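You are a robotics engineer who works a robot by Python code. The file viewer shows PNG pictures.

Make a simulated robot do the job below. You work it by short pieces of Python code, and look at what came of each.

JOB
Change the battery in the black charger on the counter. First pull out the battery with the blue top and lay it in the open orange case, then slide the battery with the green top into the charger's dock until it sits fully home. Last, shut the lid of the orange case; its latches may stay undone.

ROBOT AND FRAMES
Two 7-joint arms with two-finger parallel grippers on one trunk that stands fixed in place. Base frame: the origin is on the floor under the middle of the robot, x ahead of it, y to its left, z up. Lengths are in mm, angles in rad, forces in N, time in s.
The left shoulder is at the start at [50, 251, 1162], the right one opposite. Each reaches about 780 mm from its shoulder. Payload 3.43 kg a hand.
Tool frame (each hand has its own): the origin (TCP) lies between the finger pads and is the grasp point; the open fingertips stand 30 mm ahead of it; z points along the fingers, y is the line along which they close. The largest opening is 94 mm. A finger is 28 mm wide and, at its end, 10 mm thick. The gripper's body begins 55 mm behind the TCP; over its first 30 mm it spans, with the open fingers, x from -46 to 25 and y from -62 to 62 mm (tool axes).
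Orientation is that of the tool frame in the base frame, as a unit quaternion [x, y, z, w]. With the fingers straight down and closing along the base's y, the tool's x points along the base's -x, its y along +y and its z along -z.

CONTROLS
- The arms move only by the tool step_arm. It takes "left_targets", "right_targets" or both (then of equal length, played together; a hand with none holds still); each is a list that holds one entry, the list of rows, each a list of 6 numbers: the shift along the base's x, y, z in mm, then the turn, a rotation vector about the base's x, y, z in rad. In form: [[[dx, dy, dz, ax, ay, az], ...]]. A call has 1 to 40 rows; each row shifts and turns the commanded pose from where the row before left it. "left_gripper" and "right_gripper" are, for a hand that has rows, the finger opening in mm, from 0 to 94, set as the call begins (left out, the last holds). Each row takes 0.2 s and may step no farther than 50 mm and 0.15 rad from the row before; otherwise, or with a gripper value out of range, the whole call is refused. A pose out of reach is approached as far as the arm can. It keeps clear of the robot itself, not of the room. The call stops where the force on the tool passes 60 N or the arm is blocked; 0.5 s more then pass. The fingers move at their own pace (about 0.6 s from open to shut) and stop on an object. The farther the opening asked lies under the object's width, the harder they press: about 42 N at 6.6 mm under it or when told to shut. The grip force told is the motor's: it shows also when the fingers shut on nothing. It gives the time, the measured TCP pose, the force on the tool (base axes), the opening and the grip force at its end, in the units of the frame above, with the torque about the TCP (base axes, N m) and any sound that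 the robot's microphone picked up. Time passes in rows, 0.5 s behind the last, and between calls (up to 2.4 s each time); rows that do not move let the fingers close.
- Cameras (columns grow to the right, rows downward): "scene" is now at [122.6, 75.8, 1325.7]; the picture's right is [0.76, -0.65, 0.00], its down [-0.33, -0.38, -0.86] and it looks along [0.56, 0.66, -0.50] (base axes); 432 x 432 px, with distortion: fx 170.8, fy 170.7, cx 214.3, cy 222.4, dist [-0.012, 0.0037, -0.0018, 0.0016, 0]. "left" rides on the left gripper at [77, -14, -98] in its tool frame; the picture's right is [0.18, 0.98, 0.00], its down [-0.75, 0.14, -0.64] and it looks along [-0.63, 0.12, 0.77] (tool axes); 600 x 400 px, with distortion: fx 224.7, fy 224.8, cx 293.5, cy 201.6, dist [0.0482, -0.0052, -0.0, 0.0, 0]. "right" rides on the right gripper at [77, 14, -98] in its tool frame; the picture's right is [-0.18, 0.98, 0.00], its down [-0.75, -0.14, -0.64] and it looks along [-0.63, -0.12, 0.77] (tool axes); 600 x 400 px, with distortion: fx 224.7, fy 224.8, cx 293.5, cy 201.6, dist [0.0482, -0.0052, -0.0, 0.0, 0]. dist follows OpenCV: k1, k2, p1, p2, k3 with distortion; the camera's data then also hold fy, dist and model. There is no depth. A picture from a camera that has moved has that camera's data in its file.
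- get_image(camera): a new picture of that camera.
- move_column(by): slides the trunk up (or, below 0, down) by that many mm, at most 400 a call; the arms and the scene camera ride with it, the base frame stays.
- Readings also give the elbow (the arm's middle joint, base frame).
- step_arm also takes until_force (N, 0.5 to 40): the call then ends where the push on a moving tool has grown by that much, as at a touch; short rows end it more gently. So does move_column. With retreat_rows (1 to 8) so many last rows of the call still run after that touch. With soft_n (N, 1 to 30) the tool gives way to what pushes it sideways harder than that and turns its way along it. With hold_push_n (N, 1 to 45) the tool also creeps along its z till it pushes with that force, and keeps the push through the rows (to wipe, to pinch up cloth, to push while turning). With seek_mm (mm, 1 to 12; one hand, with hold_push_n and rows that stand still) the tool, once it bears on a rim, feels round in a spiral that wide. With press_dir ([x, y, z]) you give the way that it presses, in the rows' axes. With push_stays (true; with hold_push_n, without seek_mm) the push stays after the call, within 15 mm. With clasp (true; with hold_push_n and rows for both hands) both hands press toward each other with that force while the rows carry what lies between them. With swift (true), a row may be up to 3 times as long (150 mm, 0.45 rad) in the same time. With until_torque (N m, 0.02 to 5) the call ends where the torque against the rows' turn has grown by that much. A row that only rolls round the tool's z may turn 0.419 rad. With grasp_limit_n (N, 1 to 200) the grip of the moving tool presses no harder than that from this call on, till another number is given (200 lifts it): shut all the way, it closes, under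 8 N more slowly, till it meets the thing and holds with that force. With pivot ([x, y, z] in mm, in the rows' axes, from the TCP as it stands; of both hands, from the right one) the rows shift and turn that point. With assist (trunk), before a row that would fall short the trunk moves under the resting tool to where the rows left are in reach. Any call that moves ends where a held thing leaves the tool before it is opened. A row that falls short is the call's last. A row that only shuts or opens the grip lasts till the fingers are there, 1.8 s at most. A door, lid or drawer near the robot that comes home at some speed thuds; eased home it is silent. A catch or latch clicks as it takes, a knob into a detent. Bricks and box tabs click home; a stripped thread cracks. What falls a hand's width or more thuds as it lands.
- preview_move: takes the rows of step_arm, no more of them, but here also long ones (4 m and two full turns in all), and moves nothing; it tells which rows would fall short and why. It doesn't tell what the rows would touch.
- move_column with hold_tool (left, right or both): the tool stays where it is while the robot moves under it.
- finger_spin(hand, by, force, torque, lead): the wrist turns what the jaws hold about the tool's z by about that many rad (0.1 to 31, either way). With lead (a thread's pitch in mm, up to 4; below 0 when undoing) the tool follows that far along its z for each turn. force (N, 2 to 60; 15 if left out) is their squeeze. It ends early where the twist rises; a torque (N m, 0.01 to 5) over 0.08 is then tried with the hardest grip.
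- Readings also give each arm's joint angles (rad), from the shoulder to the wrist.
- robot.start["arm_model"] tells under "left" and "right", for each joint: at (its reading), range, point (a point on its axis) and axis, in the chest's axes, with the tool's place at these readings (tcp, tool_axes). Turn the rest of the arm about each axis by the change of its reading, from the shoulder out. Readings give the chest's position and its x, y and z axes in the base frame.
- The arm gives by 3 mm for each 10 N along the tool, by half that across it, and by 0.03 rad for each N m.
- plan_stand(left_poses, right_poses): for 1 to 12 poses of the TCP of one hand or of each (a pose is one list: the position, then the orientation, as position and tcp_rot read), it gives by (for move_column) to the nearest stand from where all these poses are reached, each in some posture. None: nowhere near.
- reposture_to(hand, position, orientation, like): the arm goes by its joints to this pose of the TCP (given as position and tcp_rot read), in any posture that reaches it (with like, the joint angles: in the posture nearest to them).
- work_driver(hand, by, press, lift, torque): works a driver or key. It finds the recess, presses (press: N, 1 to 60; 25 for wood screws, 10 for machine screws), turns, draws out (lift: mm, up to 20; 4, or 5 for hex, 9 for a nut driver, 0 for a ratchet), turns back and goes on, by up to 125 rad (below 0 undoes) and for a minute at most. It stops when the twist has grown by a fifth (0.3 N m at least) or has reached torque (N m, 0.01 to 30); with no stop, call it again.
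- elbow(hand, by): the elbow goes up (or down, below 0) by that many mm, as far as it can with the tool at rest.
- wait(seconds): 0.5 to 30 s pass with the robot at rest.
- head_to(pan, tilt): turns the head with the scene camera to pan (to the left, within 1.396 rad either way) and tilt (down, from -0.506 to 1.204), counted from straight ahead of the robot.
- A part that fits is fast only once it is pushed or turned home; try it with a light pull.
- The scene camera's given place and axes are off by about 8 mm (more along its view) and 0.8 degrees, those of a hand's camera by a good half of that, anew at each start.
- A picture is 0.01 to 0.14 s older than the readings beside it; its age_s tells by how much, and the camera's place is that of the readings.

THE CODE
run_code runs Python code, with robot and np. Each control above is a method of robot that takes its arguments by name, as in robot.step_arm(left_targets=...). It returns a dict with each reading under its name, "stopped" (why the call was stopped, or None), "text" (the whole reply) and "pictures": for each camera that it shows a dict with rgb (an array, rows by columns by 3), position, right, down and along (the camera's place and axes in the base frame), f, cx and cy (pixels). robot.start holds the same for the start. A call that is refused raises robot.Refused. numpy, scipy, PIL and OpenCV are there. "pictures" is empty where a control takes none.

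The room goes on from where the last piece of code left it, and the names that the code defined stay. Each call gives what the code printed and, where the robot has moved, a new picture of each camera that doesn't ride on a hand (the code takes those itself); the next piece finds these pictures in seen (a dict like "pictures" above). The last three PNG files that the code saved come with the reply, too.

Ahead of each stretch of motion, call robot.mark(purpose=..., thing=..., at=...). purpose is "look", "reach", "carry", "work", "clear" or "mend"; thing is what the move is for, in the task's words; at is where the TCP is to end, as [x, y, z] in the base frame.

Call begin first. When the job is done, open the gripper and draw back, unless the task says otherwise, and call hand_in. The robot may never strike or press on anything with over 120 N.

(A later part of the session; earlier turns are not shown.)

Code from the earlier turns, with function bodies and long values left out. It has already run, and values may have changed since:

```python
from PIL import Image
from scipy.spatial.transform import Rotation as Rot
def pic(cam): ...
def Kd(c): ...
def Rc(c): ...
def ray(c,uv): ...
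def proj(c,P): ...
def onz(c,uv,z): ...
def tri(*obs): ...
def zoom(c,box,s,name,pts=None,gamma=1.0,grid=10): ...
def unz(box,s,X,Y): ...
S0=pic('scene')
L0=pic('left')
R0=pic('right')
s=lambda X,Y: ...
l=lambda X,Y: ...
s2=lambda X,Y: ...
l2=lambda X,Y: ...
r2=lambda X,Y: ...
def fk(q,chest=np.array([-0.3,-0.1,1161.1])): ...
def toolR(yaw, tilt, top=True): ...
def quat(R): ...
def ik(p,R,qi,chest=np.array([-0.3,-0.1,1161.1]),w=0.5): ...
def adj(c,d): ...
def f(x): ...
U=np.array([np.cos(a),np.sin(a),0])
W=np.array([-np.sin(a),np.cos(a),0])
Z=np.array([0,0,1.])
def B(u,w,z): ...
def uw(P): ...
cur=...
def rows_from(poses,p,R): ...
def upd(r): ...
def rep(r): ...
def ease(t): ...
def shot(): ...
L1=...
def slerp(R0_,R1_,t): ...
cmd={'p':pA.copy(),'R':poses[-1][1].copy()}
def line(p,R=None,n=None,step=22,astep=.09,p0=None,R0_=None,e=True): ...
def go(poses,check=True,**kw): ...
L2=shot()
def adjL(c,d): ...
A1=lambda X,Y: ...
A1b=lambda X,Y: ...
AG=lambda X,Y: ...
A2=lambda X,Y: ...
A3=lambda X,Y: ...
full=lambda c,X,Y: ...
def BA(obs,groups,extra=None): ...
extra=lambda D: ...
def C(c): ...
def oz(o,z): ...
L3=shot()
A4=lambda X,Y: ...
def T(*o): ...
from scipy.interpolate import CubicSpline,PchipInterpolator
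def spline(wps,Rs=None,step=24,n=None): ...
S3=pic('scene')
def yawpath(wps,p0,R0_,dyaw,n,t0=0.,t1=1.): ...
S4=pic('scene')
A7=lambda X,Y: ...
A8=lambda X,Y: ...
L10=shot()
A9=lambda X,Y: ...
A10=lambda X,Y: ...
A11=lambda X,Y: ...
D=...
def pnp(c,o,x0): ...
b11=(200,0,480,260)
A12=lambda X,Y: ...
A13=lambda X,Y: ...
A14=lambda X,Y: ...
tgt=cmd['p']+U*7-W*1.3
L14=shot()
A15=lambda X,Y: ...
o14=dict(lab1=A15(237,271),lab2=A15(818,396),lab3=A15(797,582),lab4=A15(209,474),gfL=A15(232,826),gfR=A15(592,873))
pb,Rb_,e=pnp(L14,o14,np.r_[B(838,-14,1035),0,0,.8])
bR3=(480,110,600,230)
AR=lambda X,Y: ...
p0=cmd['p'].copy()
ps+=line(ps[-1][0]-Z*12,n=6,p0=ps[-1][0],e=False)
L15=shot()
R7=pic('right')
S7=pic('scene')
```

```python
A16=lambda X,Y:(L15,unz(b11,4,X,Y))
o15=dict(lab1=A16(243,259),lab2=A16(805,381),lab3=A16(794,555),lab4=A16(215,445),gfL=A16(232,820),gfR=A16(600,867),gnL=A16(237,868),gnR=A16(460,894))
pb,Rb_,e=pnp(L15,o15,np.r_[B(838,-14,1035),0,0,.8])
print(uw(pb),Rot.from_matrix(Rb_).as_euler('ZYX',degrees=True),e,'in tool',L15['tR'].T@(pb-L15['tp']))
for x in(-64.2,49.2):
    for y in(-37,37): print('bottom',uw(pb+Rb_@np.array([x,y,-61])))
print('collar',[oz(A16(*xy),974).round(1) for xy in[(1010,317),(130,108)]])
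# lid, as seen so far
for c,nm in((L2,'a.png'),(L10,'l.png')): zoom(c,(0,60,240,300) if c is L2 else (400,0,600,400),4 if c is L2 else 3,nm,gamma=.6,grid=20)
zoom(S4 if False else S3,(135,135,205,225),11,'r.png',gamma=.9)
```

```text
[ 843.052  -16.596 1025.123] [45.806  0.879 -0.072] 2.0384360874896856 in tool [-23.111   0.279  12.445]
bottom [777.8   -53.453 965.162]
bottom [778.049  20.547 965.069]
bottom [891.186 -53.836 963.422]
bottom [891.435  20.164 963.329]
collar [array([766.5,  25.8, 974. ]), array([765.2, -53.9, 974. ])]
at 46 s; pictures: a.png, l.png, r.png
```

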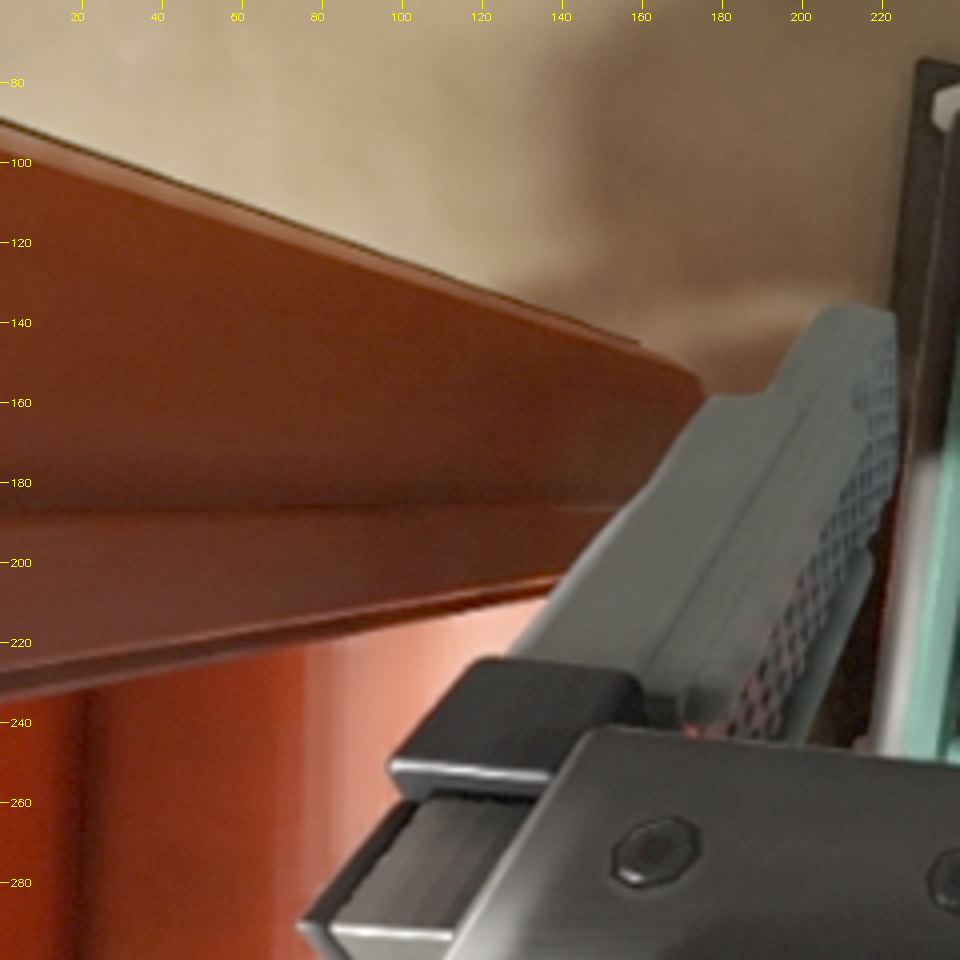

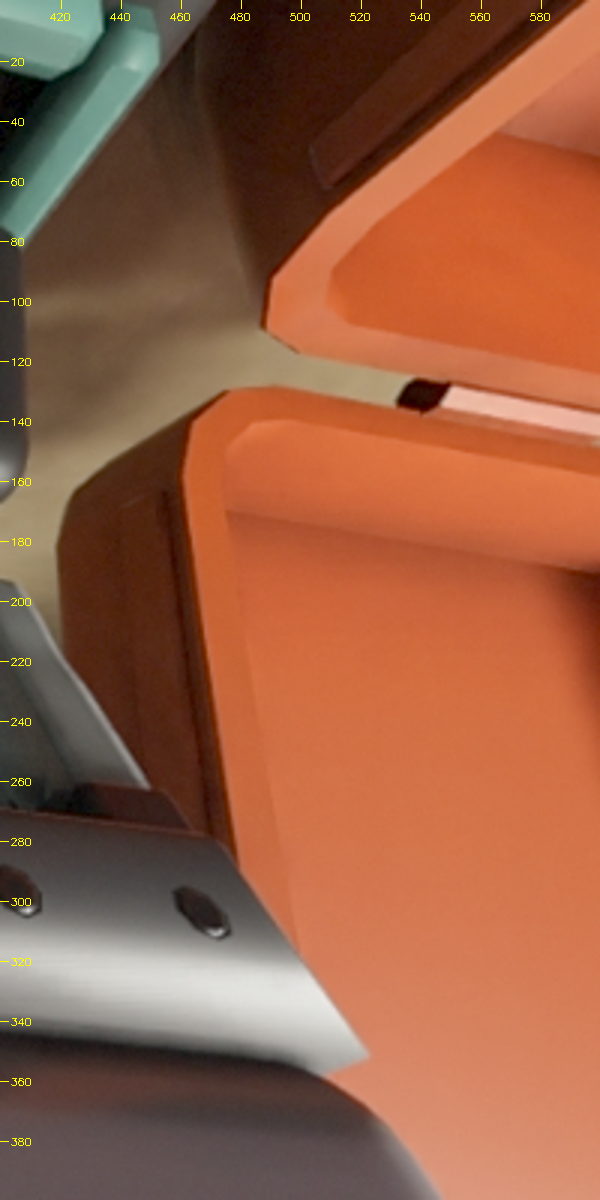

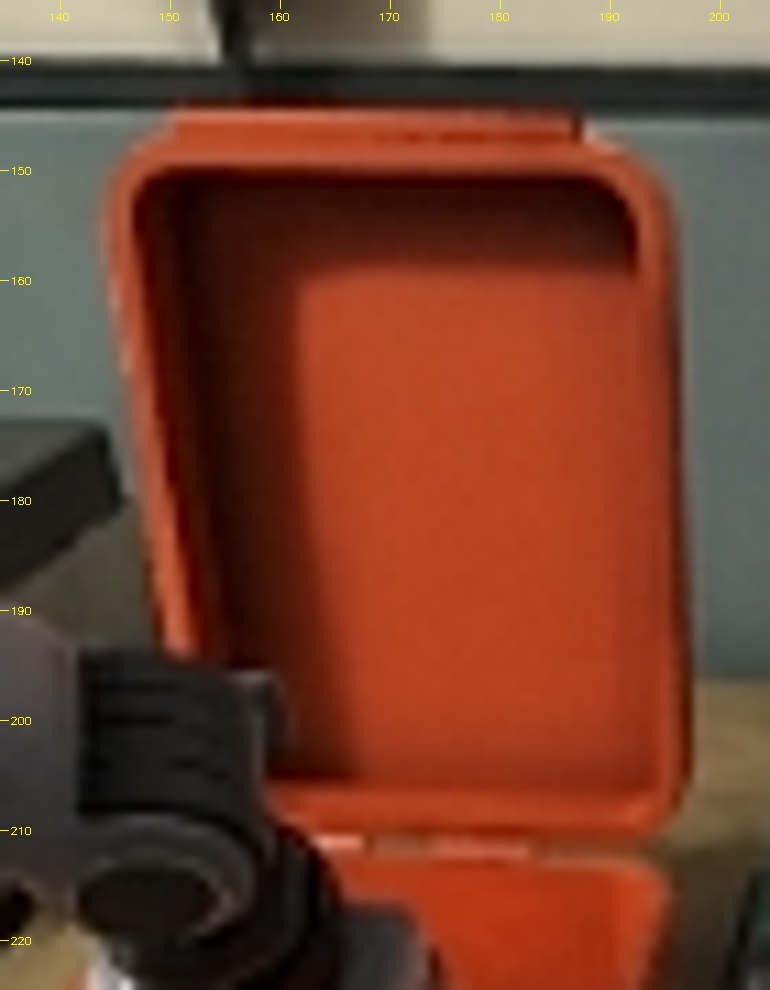

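```python
zoom(L0,(440,160,600,330),6,'a.png',gamma=.8)
zoom(L0,(370,45,500,145),8,'l.png',gamma=.8)
zoom(L1,(40,0,230,60),6,'r.png',gamma=.8)
bl=(135,135,205,225);SL=lambda X,Y:(S3,unz(bl,11,X,Y))
def onU(o,u):
    o_,v=ray(C(o[0]),o[1]);return uw(o_+v*(u-o_@U)/(v@U))
def onW(o,w):
    o_,v=ray(C(o[0]),o[1]);return uw(o_+v*(w-o_@W)/(v@W))
S3['position']=S3['position'];
Cold=C
def C(c):
    if 'tR' in c: return adjL(c,D[1])
    return adj(c,D[0]) if c['f']<200 else adj(c,D[2])
print('side L2',[onW((L2,unz((0,60,240,300),4,*xy)),79).round(1) for xy in[(2,122),(640,345),(2,672),(550,580)]])
print('side L3',[onW(full(L3,*xy),79).round(1) for xy in[(2,140),(172,210),(2,405),(235,385)]])
print('side L10',[onW((L10,unz((400,0,600,400),3,*xy)),79).round(1) for xy in[(58,545),(75,680),(183,470),(222,835),(272,280),(560,20)]])
print('wall',oz((S0,(230,198.5)),899),'shelf',[onU((S0,xy),1090) for xy in[(122,55),(122,98)]],onU((S0,(78,22)),850))
```

```text
side L2 [array([ 857.1,   79. , 1115. ]), array([ 849.3,   79. , 1030.5]), array([ 819.8,   79. , 1116.2]), array([ 814.4,   79. , 1051.7])]
side L3 [array([ 850.6,   79. , 1050.5]), array([ 848.2,   79. , 1022.4]), array([ 813.4,   79. , 1052.4]), array([ 809.5,   79. , 1002.7])]
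side L10 [array([ 843.3,   79. , 1007.4]), array([ 844. ,   79. , 1042.1]), array([ 807.8,   79. , 1008.5]), array([ 815.8,   79. , 1077.1]), array([784.6,  79. , 983.6]), array([747.5,  79. , 980.3])]
wall [1169.143  -83.725  899.   ] shelf [array([1090.   ,  406.817, 1565.556]), array([1090.   ,  446.861, 1419.011])] [ 850.     409.085 1577.002]
at 46 s; pictures: a.png, l.png, r.png
```

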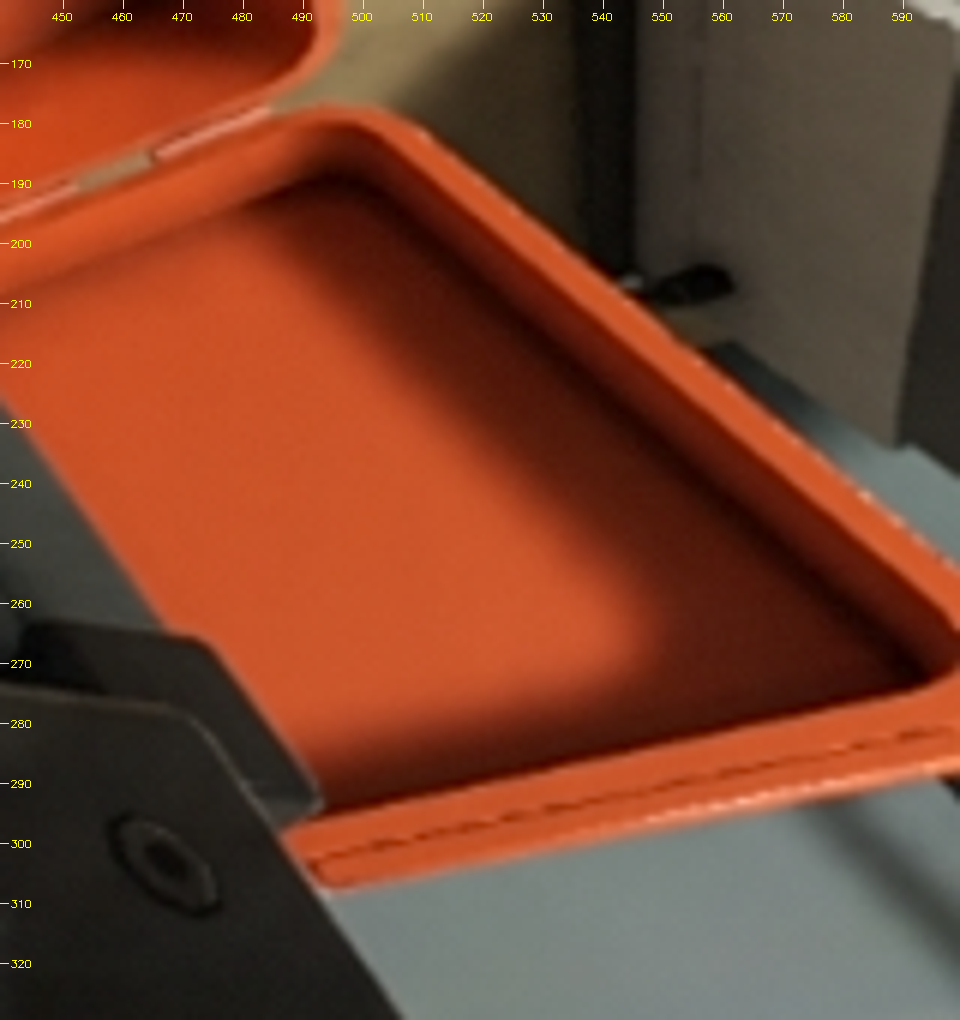

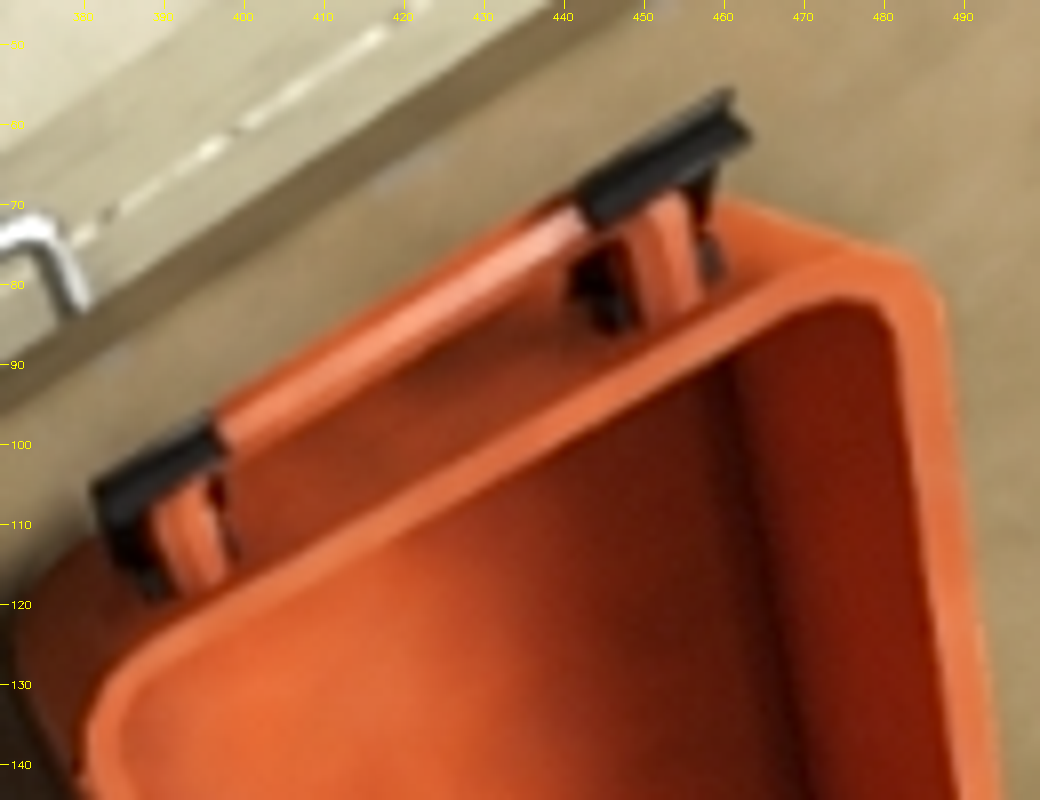

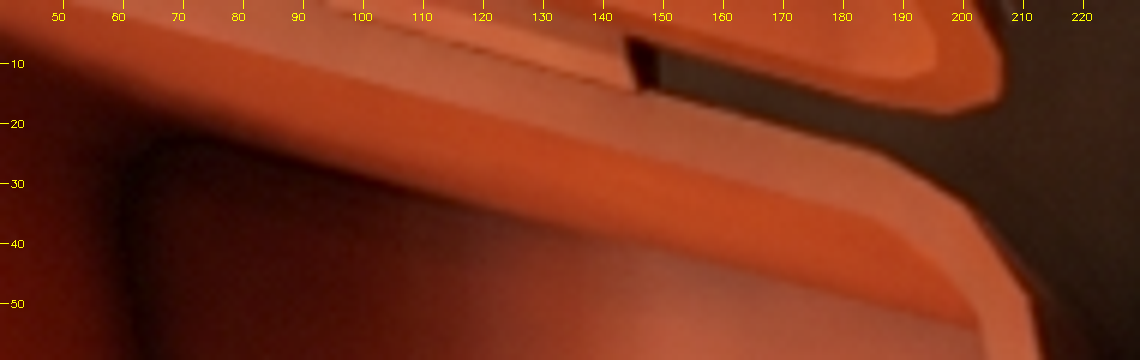

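```python
def forkR(phi,yaw=45.5):
    a=np.radians(yaw);u=np.array([np.cos(a),np.sin(a),0]);w=np.cross(Z,u);f=np.radians(phi)
    z=u*np.cos(f)-Z*np.sin(f);x=-w
    return np.array([x,np.cross(z,x),z]).T
cmd['p']=cur['p'].copy();cmd['R']=cur['R'].copy()
preL=B(778,180,1288)
def lidpath(p0,R0_):
    wps=[p0+B(-22,0,42),B(748,15,1150),B(745,110,1255),preL]
    P=np.array([p0]+wps);d=np.r_[0,np.cumsum(np.linalg.norm(np.diff(P,axis=0),axis=1))];cs=PchipInterpolator(d,P,axis=0)
    n=20;ps=[]
    for i in range(1,n+1):
        t=i/n;a=ease(float(np.clip((t-.18)/.82,0,1)))
        ps.append((cs(ease(t)*d[-1]),slerp(R0_,forkR(45),a)))
    return ps
ps=lidpath(cmd['p'],cmd['R'])
for p_,R_ in ps:
    tp=uw([p_+R_@np.array([x,y,30]) for x in(-14,14) for y in(-57,57)]);print(uw(p_).round(0),tp.min(0).round(0),tp.max(0).round(0))
arc=[(B(803-262*np.cos(np.radians(a)),180,980+262*np.sin(np.radians(a))),forkR(45)) for a in(100,80,60,40,20,3)]
print(robot.preview_move(left_targets=[rows_from(ps+arc,cmd['p'],cmd['R'])])['text'])
```

```text
[ 812.  -18. 1029.] [821. -75. 997.] [ 843.   39. 1016.]
[ 806.  -18. 1041.] [ 815.  -75. 1009.] [ 836.   39. 1028.]
[ 799.  -18. 1055.] [ 808.  -75. 1023.] [ 829.   39. 1041.]
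[ 791.  -15. 1070.] [ 800.  -72. 1038.] [ 822.   42. 1057.]
[ 782.  -11. 1087.] [ 788.  -69. 1052.] [ 816.   47. 1077.]
[ 772.   -5. 1105.] [ 775.  -63. 1067.] [ 809.   54. 1097.]
[ 762.    3. 1123.] [ 761.  -56. 1082.] [ 802.   61. 1119.]
[ 752.   11. 1142.] [ 748.  -48. 1097.] [ 796.   69. 1141.]
[ 744.   20. 1160.] [ 737.  -37. 1112.] [ 792.   77. 1164.]
[ 739.   33. 1180.] [ 728.  -23. 1128.] [ 790.   88. 1187.]
[ 737.   49. 1199.] [ 723.   -5. 1145.] [ 792.  101. 1209.]
[ 738.   66. 1217.] [ 721.   16. 1160.] [ 795.  115. 1230.]
[ 740.   84. 1234.] [ 721.   38. 1175.] [ 799.  129. 1249.]
[ 743.  100. 1248.] [ 723.   59. 1187.] [ 804.  141. 1265.]
[ 746.  115. 1259.] [ 726.   79. 1197.] [ 809.  151. 1277.]
[ 752.  130. 1268.] [ 731.   99. 1205.] [ 815.  161. 1287.]
[ 758.  145. 1275.] [ 738.  118. 1212.] [ 821.  170. 1295.]
[ 765.  158. 1281.] [ 745.  137. 1218.] [ 828.  180. 1300.]
[ 772.  170. 1285.] [ 752.  153. 1223.] [ 834.  188. 1304.]
[ 778.  180. 1288.] [ 759.  165. 1226.] [ 840.  194. 1307.]
left hand would fall short: row 25, 26 (row 25: joint 4 at its end (1 is at the shoulder); short by 5.0 mm and 0.0 rad; the last pose is in reach with the trunk moved by -150.0 mm; with assist the robot looks for a place from which the rows are in reach)
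at 46 s; pictures: scene
```

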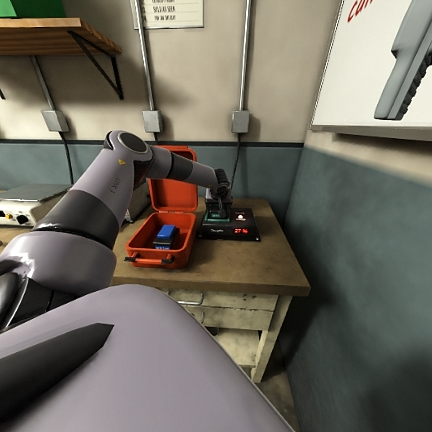

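```python
tgt=cmd['p']-U*1.5+W*3
robot.mark(purpose='work',thing='battery with the green top',at=tgt.tolist())
r=go(line(tgt,n=2,e=False))
robot.mark(purpose='clear',thing='battery with the green top',at=(cmd['p']+B(-22,0,42)).tolist())
r=go([(cmd['p'],cmd['R'])],check=False,left_gripper=94)
L16=shot()
robot.mark(purpose='reach',thing='lid of the orange case',at=preL.tolist())
r=go(lidpath(cmd['p'],cmd['R']))
L17=shot();Image.fromarray(L17['rgb']).resize((1200,800),Image.BICUBIC).save('l.png')
R8=pic('right');zoom(R8,bR3,8,'r.png',gamma=.55)
S8=pic('scene');zoom(S8,(110,100,280,295),5,'a.png',gamma=.7)
```

```text
t 46.7 stopped None | uwz [ 815.396  -13.455 1019.7  ] xyz [ 576.1  577.2 1019.7] tilt 41.1 yaw 225.8 roll 0.2
  F(uwz) [ 0.95 -2.28  2.1 ] T(uwz) [-0.059 -0.112  0.01 ] gap 78.7 grip 42.0 q [-0.941  2.26   0.445  1.248 -1.71   0.787 -1.89 ] elbow [220.7, 477.3, 1262.9] chest [   0.9   -0.3 1160.3]
  > left joints allow a turn about the tool's z of: [1.047, -4.887]
t 48.7 stopped None | uwz [ 814.473  -13.651 1017.5  ] xyz [ 575.6  576.4 1017.5] tilt 41.2 yaw 226.0 roll 0.2
  F(uwz) [ 0.419 -0.29   0.8  ] T(uwz) [ 0.007 -0.007  0.   ] gap 93.9 grip 0.0 q [-0.944  2.264  0.445  1.244 -1.709  0.785 -1.888] elbow [221.0, 474.8, 1261.5] chest [   0.9    0.1 1160.3]
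  > left joints allow a turn about the tool's z of: [1.047, -4.887]
t 53.1 stopped None | uwz [ 777.453  183.035 1282.5  ] xyz [ 408.4  686.4 1282.5] tilt 44.8 yaw -44.7 roll -44.8
  F(uwz) [-0.144 -0.139 -0.5  ] T(uwz) [ 0.007  0.007 -0.02 ] gap 93.9 grip 0.1 q [-0.003  1.97   0.384  1.225 -1.696  1.37  -1.038] elbow [70.7, 521.7, 1280.6] chest [  -0.6   -0.3 1161. ]
  > left joints allow a turn about the tool's z of: [1.92, -4.014]
at 53 s; pictures: scene, l.png, r.png, a.png
```

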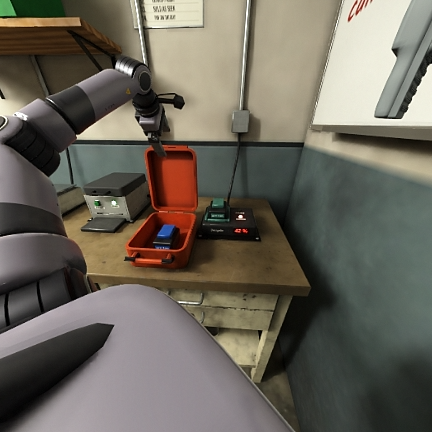

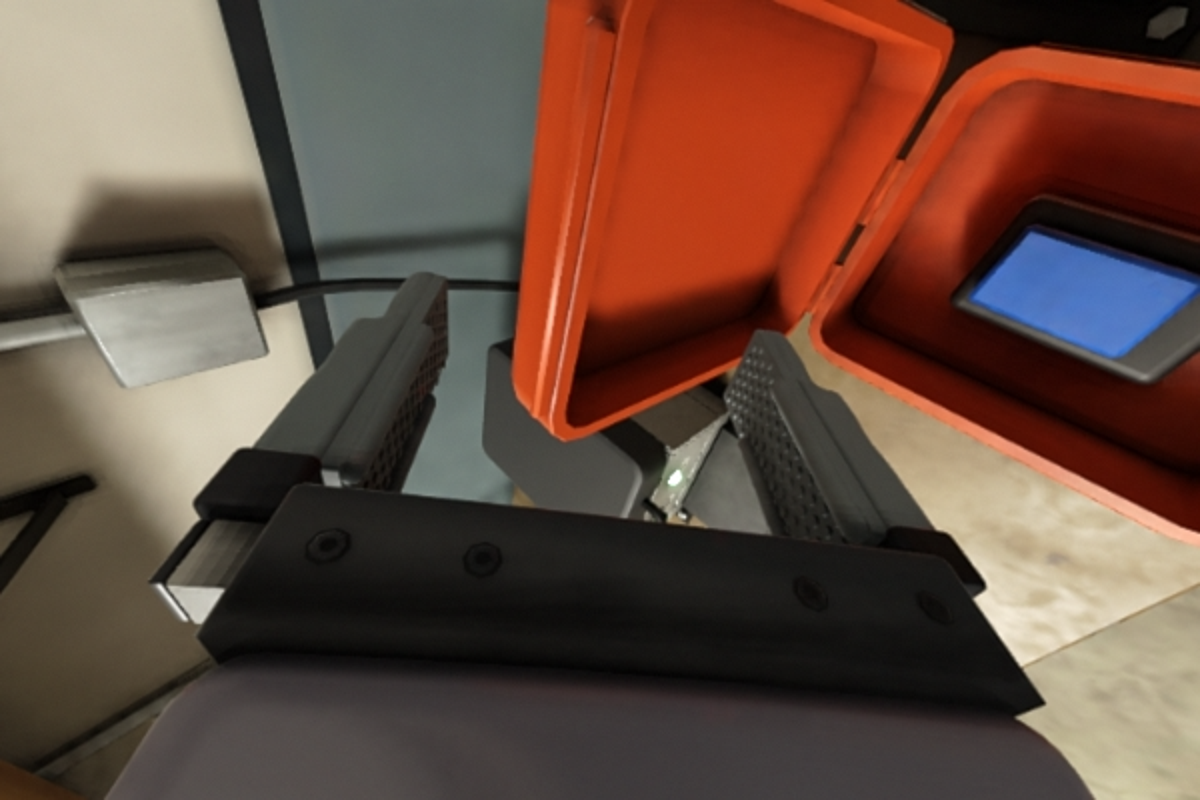

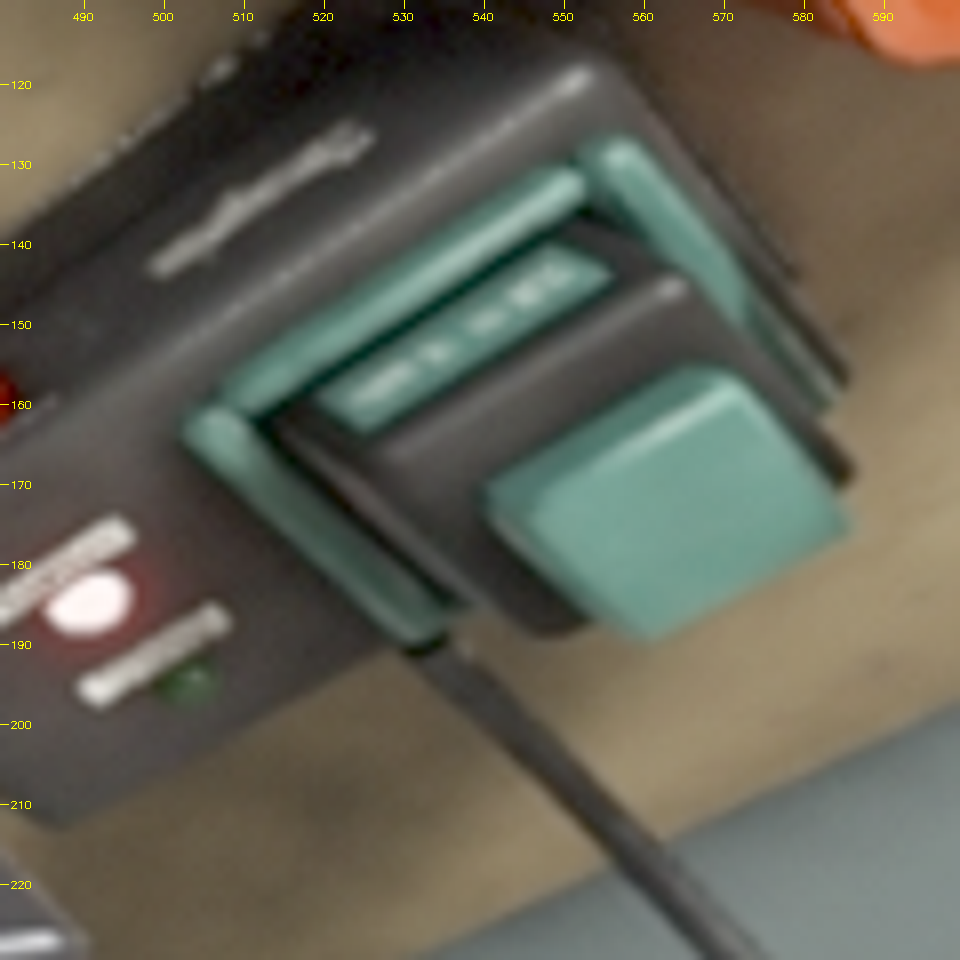

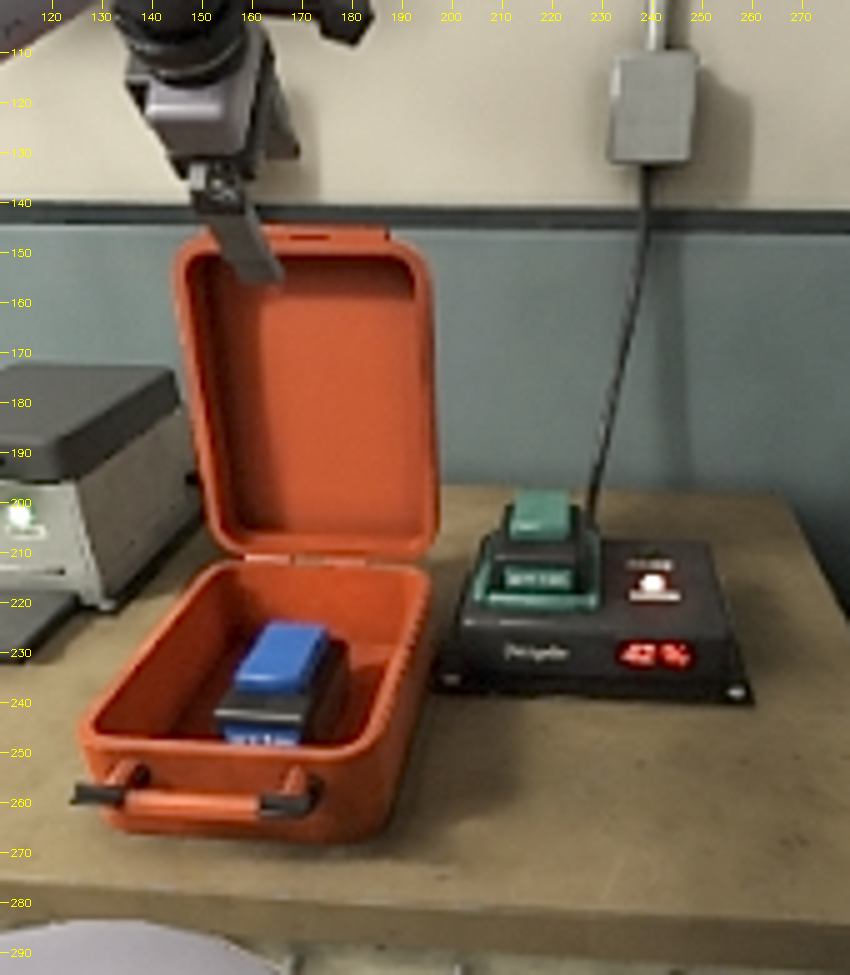

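```python
b17=(245,0,345,110);zoom(L17,b17,9,'a.png',gamma=.9)
b18=(245,130,345,230);zoom(L17,b18,9,'l.png',gamma=.9)
b19=(380,0,540,190);zoom(L17,b19,5,'r.png',gamma=.8)
```

```text
at 53 s; pictures: a.png, l.png, r.png
```

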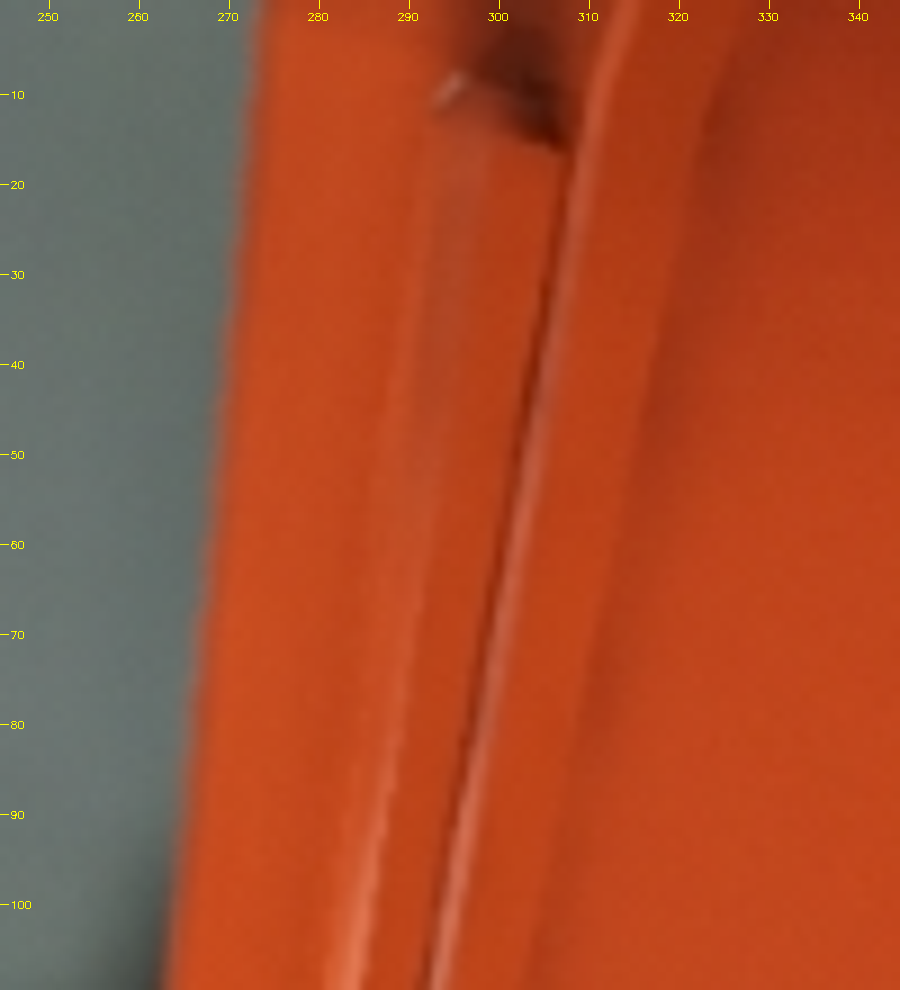

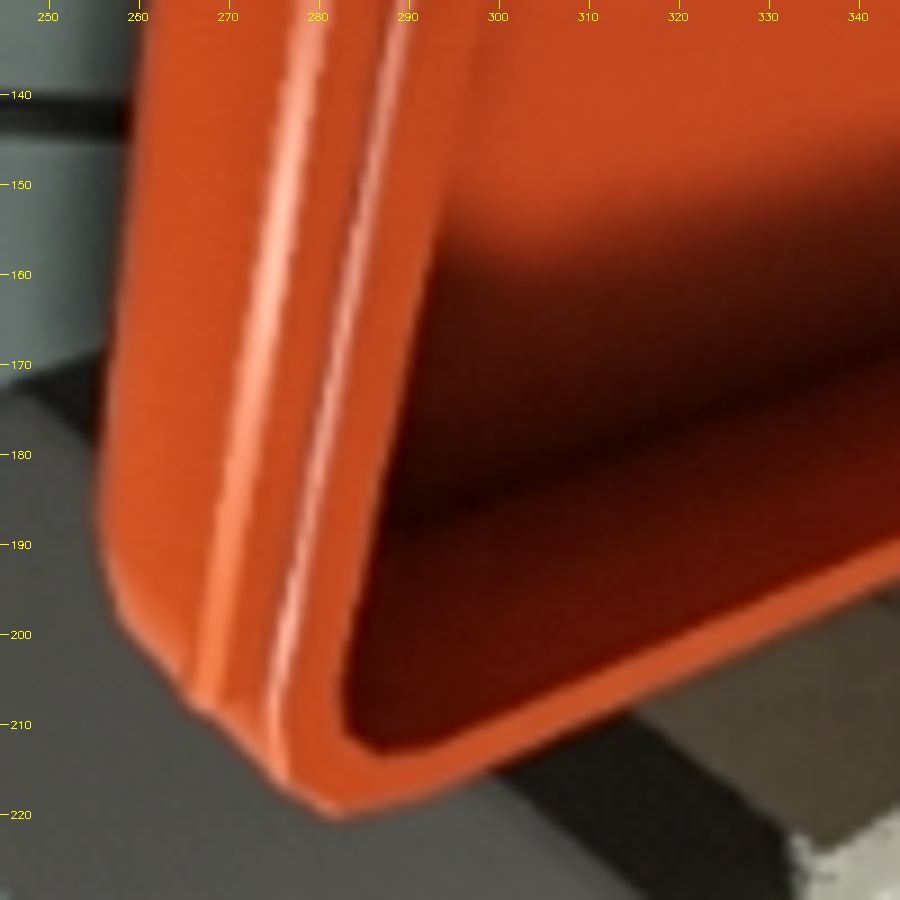

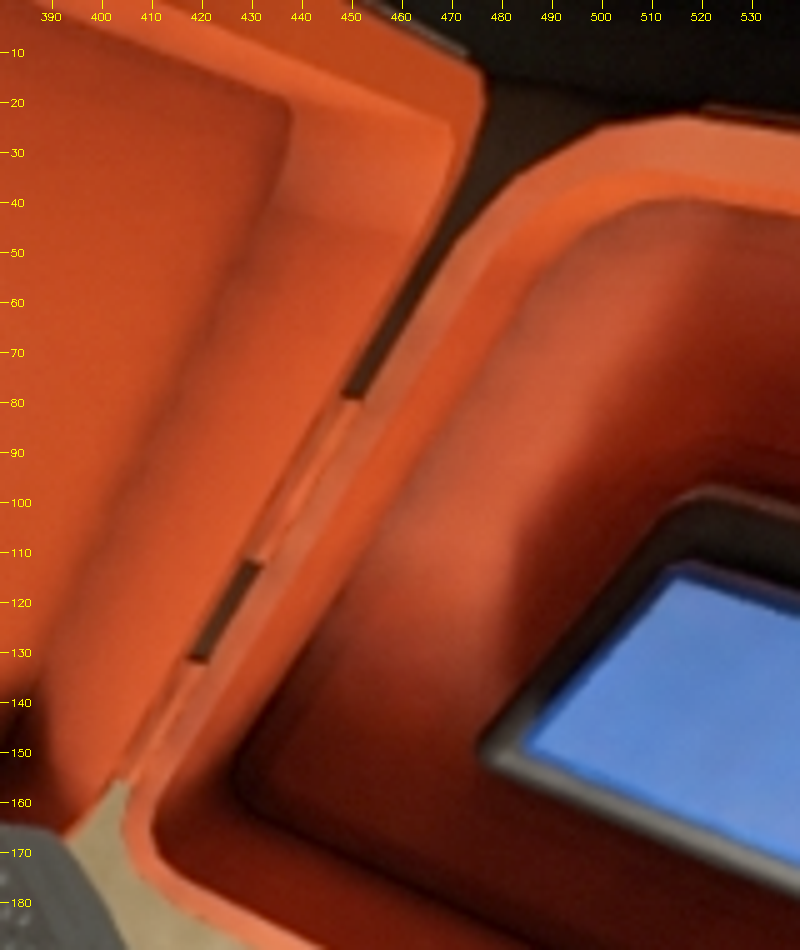

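```python
Ha=lambda X,Y:(L17,unz(b17,9,X,Y));Hb=lambda X,Y:(L17,unz(b18,9,X,Y));Hc=lambda X,Y:(L17,unz(b19,5,X,Y))
La=lambda X,Y:(L0,unz((440,160,600,330),6,X,Y));Lh=lambda X,Y:(L0,unz((370,45,500,145),8,X,Y))
L10h=lambda X,Y:(L10,unz((400,0,600,400),3,X,Y));L1h=lambda X,Y:(L1,unz((40,0,230,60),6,X,Y))
print('hinge R end',T(Hc(352,400),L10h(425,395),L1h(635,65)))
print('hinge L end',T(Hc(121,780),La(270,110),s2(247,385)))
print('hinge L2',T(Hc(197,662),La(155,157),s2(293,386)))
print('lip R outer',T(Ha(470,80),La(330,893),SL(578,112)))
print('lip R root',T(Ha(565,150),La(308,868),SL(578,142)))
print('lip L outer',T(Hb(208,710),SL(178,115)))
# lines parallel to the hinge: intersect the view planes of two cameras
def plane(o1,o2):
    o,v1=ray(C(o1[0]),o1[1]);_,v2=ray(C(o2[0]),o2[1]);n=np.cross(v1,v2);n/=np.linalg.norm(n);return n,n@o
def lineat(pl,w=180):
    A=np.array([p[0] for p in pl]+[W]);b=np.array([p[1] for p in pl]+[w]);return uw(np.linalg.lstsq(A,b,rcond=None)[0])
inner=[plane(Ha(690,190),Hb(345,680)),plane(La(330,815),La(900,692)),plane(SL(200,167),SL(570,175))]
print('rim inner',lineat(inner),lineat(inner,120),lineat(inner,240))
lipo=[plane(Ha(470,200),Hb(212,690)),plane(La(340,893),La(950,770)),plane(SL(190,112),SL(570,115))]
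print('lip outer',lineat(lipo),lineat(lipo,120),lineat(lipo,240))
root=[plane(Ha(562,200),Hb(272,660)),plane(La(330,860),La(940,730))]
print('rim outer',lineat(root),lineat(root,120),lineat(root,240))
def onplaneW(pl,w,u=None,z=None):
    if u is not None: return uw(np.linalg.solve(np.array([pl[0],W,U]),[pl[1],w,u]))
    return uw(np.linalg.solve(np.array([pl[0],W,Z]),[pl[1],w,z]))
top=plane(Ha(262,5),Hb(100,480));print('top edge',[onplaneW(top,180,u=u) for u in(860,865,870)])
print('handle',T(Lh(228,432),s2(260,632)),T(Lh(580,218),s2(125,627)))
print('case rim front outer',[oz(Lh(*xy),979).round(1) for xy in[(250,570),(720,300)]],'handle',[oz(Lh(*xy),970).round(1) for xy in[(300,392),(520,252)]])
print('case rim',T(Lh(92,740),s2(385,570)), T(Hc(420,248),L1h(1040,200)))
```

```text
hinge R end (array([805.141, 138.78 , 979.816]), [0.2, 0.3, 0.5])
hinge L end (array([809.712, 249.213, 977.692]), [1.7, 0.7, 1.0])
hinge L2 (array([807.008, 207.114, 979.628]), [2.2, 0.4, 1.9])
lip R outer (array([ 833.963,  105.65 , 1249.043]), [0.7, 1.8, 1.3])
lip R root (array([ 834.358,  106.266, 1240.09 ]), [1.7, 2.4, 1.7])
lip L outer (array([ 834.227,  246.718, 1247.759]), [2.7, 2.7])
rim inner [ 832.192  180.008 1229.604] [ 831.814  120.011 1229.323] [ 832.57   240.004 1229.884]
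lip outer [ 834.511  180.017 1248.396] [ 833.171  120.02  1248.856] [ 835.852  240.015 1247.936]
rim outer [ 831.578  180.    1242.238] [ 829.439  120.    1243.535] [ 833.717  240.    1240.94 ]
top edge [array([ 860.   ,  180.   , 1243.197]), array([ 865.   ,  180.   , 1238.801]), array([ 870.   ,  180.   , 1234.405])]
handle (array([507.887, 141.443, 969.762]), [1.0, 1.0]) (array([508.923, 222.616, 968.798]), [0.7, 0.7])
case rim front outer [array([539.2, 134.4, 979. ]), array([541.1, 240.3, 979. ])] handle [array([508.4, 159.3, 970. ]), array([508. , 209.1, 970. ])]
case rim (array([567.684,  81.519, 969.539]), [4.6, 4.6]) (array([828.076, 107.868, 879.009]), [4.1, 4.1])
at 53 s; pictures: none, as the robot has not moved
```

```python
ac=np.radians(44.7);Uc=np.array([np.cos(ac),np.sin(ac),0]);Wc=np.cross(Z,Uc);H=B(806.5,180,979.5)
def lidpt(th,r_,n_):
    t=np.radians(th);return H+r_*(-np.cos(t)*Uc+np.sin(t)*Z)+n_*(np.sin(t)*Uc+np.cos(t)*Z)
def fork_up(th,phi,g,ov=15,clear=0):
    R=forkR(phi,44.7);c=-R[:,1]
    return lidpt(th,264,37)+R[:,2]*(ov-30)+c*(clear-g/2),R
def fork_low(tp,phi,g):
    R=forkR(phi,44.7);c=-R[:,1]
    return tp-R[:,2]*30+c*g/2,R
G=48
cmd['p']=cur['p'].copy();cmd['R']=cur['R'].copy()
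pE,RE=fork_up(95.7,45,G,15,5)
ps=line(pE-RE[:,2]*52,RE,n=3,e=False);ps+=line(pE,RE,n=5,p0=ps[-1][0],R0_=RE)
arc1=[fork_up(th,45+ (95.7-th)*0.08,G,15+(95.7-th)*.08) for th in np.linspace(95.7,70,11)[1:]]
arc2=[fork_up(th,45+ (95.7-th)*0.08,G,15+(95.7-th)*.08) for th in np.linspace(70,46,7)[1:]]
fin=[fork_low(lidpt(20,258,-6),54,94),fork_low(B(536,180,972),55,94),fork_low(B(530,180,975),55,94)]
print(uw(pE),robot.preview_move(left_targets=[rows_from(ps+arc1+arc2+fin,cmd['p'],cmd['R'])])['text'])
robot.mark(purpose='reach',thing='lid of the orange case',at=pE.tolist())
r=go(ps,left_gripper=G)
L18=shot();Image.fromarray(L18['rgb']).resize((1200,800),Image.BICUBIC).save('l.png')
```

```text
[ 845.486  179.115 1235.691] every row is in reach
t 55.0 stopped None | uwz [ 847.124  179.556 1235.2  ] xyz [ 459.3  734.1 1235.2] tilt 45.2 yaw -45.2 roll -45.2
  F(uwz) [ 0.709  0.129 -0.7  ] T(uwz) [ 0.007  0.007 -0.02 ] gap 47.9 grip 0.0 q [-0.37   2.033  0.447  0.937 -1.536  1.115 -1.159] elbow [119.3, 512.2, 1284.4] chest [  -0.6   -0.2 1161. ]
  > left joints allow a turn about the tool's z of: [1.745, -4.189]
at 55 s; pictures: scene, l.png
```

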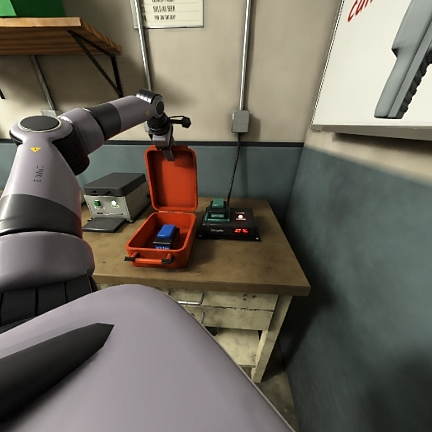

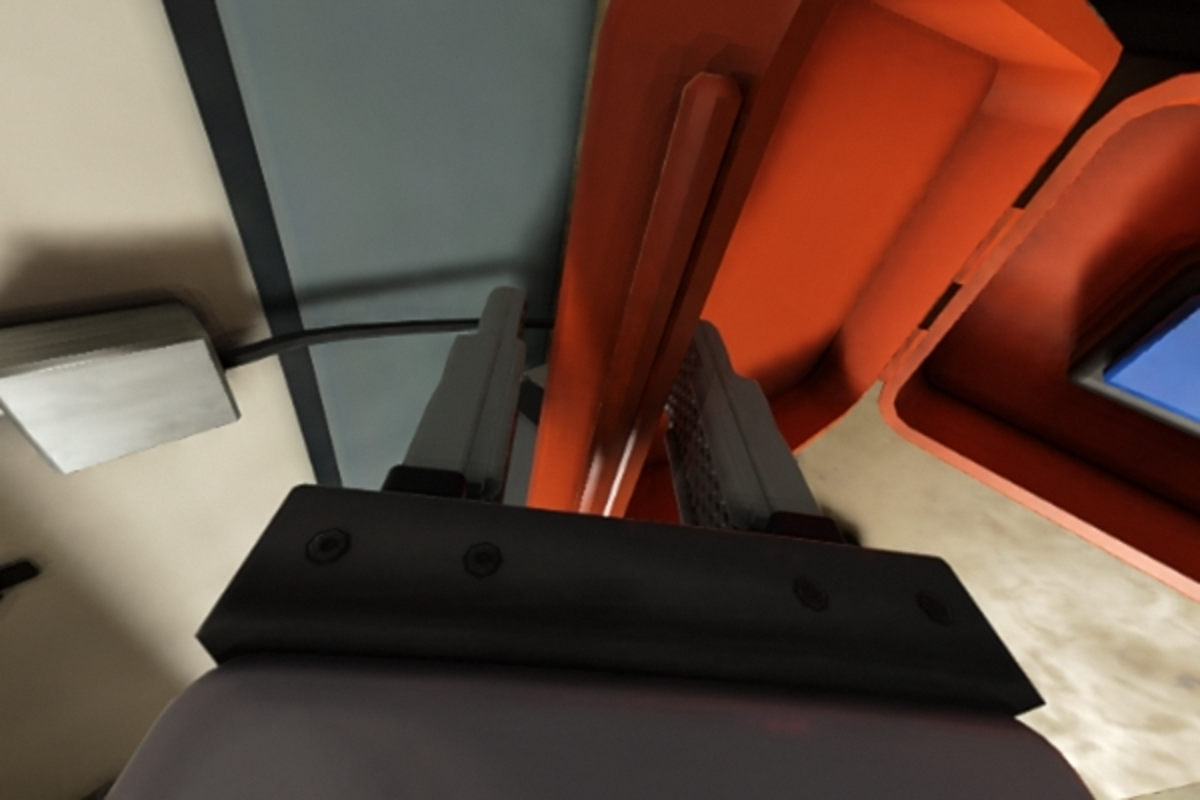

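```python
def rn(P,th):
    t=np.radians(th);d=P-H;return np.array([d@(-np.cos(t)*Uc+np.sin(t)*Z),d@(np.sin(t)*Uc+np.cos(t)*Z)])
def Bv(a): return B(*a)
top2=plane(full(L18,585,80),full(L18,528,500))
tp_=lineat([top,top2]);print('top edge',tp_,rn(Bv(tp_),95.7))
in2=plane(full(L18,800,70),full(L18,627,515));x=lineat([inner[0],in2]);print('inner',x,rn(Bv(x),95.7))
lo2=plane(full(L18,718,95),full(L18,597,500));x=lineat([lipo[0],lo2]);print('lip',x,rn(Bv(x),95.7))
for nm,pl in(('top',top2),('inner',in2)):
    for s_ in(0,15):
        P=np.linalg.solve(np.array([pl[0],cur['R'][:,0],cur['R'][:,2]]),[pl[1],cur['R'][:,0]@cur['p'],cur['R'][:,2]@cur['p']+s_]);print(nm,s_,cur['R'].T@(P-cur['p']))
robot.mark(purpose='work',thing='lid of the orange case',at=arc1[-1][0].tolist())
r=go(arc1,until_force=10)
L19=shot();Image.fromarray(L19['rgb']).resize((1200,800),Image.BICUBIC).save('l.png')
S9=pic('scene');zoom(S9,(110,100,280,295),5,'a.png',gamma=.7)
```

```text
top edge [ 859.012  180.    1244.066] [268.472  25.962]
inner [ 824.895  180.    1238.099] [259.146  -7.385]
lip [ 823.207  180.    1259.11 ] [279.887 -11.15 ]
top 0 [  0.    -14.688  -0.   ]
top 15 [  0.    -14.556  15.   ]
inner 0 [-0.    20.352  0.   ]
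inner 15 [ 0.    26.036 15.   ]
t 60.2 stopped None | uwz [ 725.178  178.29  1234.   ] xyz [ 375.5  645.5 1234. ] tilt 43.1 yaw -45.3 roll -43.1
  F(uwz) [0.357 0.206 0.3  ] T(uwz) [-0.015 -0.028  0.   ] gap 48.0 grip 0.1 q [ 0.387  1.627  0.297  1.6   -2.018  1.676 -0.951] elbow [61.7, 546.9, 1190.1] chest [   0.1    0.2 1162.3]
  > left joints allow a turn about the tool's z of: [2.094, -3.84]
at 60 s; pictures: scene, l.png, a.png
```

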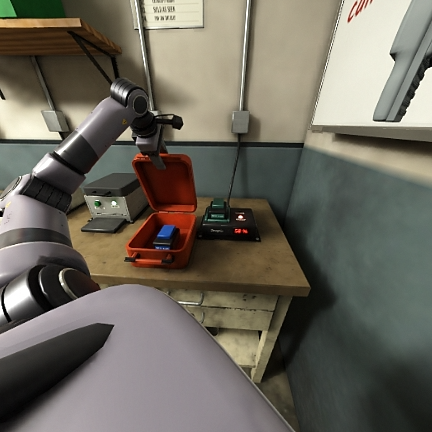

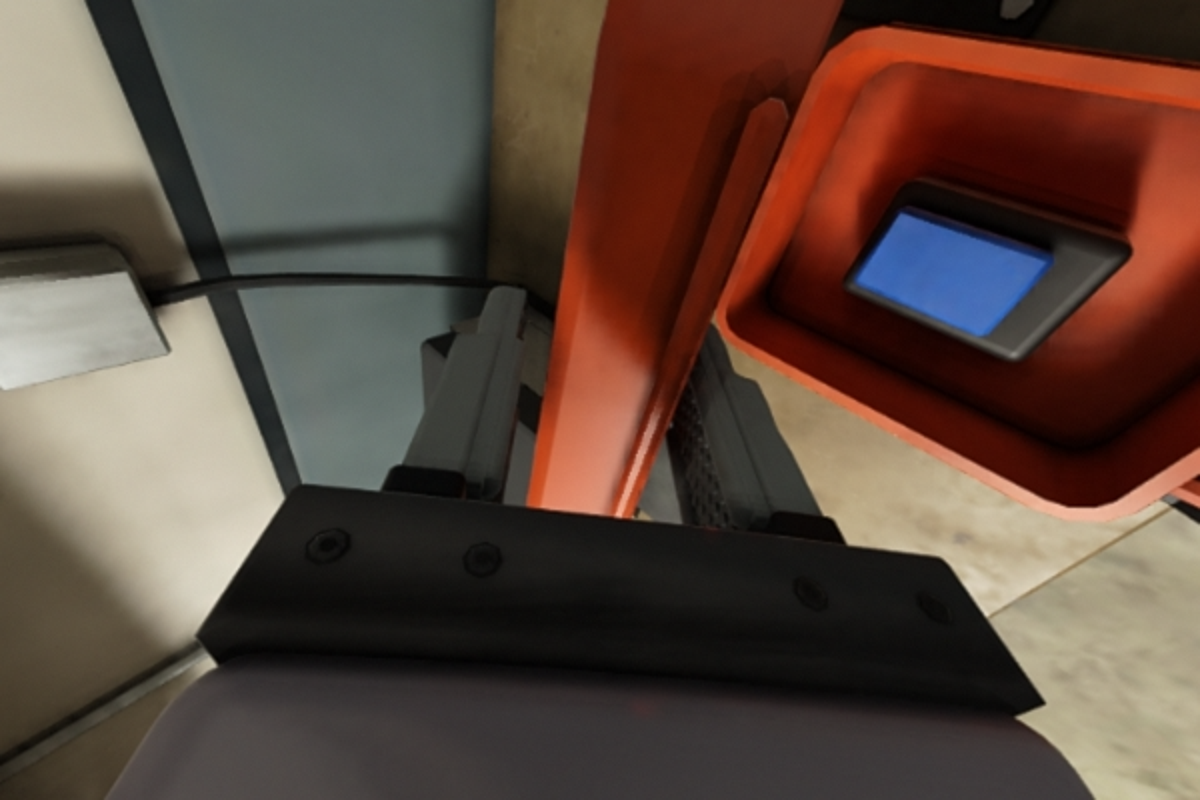

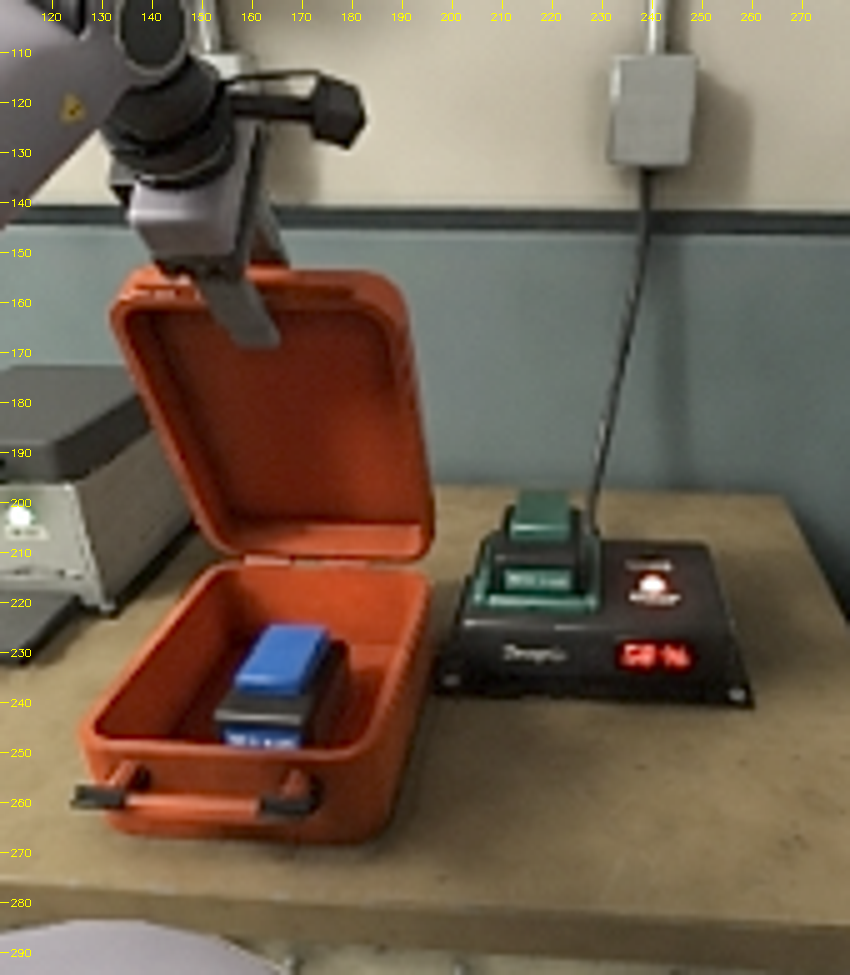

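```python
b20=(250,0,430,270);zoom(L19,b20,4,'a.png',gamma=.8);zoom(L18,b20,4,'l.png',gamma=.8)
print('lip end',T(Ha(470,80),La(330,893),SL(578,112),full(L18,703,72)))
for c,xy in((L17,(594,18)),(L18,(703,72)),(L19,(772,98))):
    for w in(103,106,109):
        x=onW(full(c,*xy),w);P=Bv(x);d=P-H;print(w,x,'r',np.hypot(d@Uc,d@Z).round(1),'ang',np.degrees(np.arctan2(d@Z,-d@Uc)).round(1),'tool',c['tR'].T@(P-c['tp']))
print(robot.wait(seconds=0.5)['left_force'] if False else '')
```

```text
lip end (array([ 832.748,  105.354, 1249.399]), [0.2, 2.0, 1.4, 0.7])
103 [1113.204  103.     961.704] r 308.9 ang -176.7 tool [ 75.547 -13.267 464.931]
106 [ 785.534  106.    1297.921] r 319.0 ang 86.5 tool [ 76.924 -17.31   -4.538]
109 [ 457.863  109.    1634.139] r 740.9 ang 62.1 tool [  78.3    -21.354 -474.006]
103 [ 794.626  103.    1306.6  ] r 327.3 ang 88.2 tool [ 77.687 -14.908 -86.356]
106 [ 856.629  106.    1212.023] r 238.2 ang 102.6 tool [73.329  8.651 24.208]
109 [ 918.633  109.    1117.446] r 178.8 ang 129.5 tool [ 68.971  32.209 134.771]
103 [ 655.798  103.    1350.112] r 399.4 ang 68.1 tool [  76.715  -29.814 -131.111]
106 [ 687.138  106.    1279.796] r 322.5 ang 68.6 tool [ 73.073  -4.647 -58.386]
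109 [ 718.477  109.    1209.48 ] r 245.7 ang 69.4 tool [69.43  20.52  14.339]
at 60 s; pictures: a.png, l.png
```

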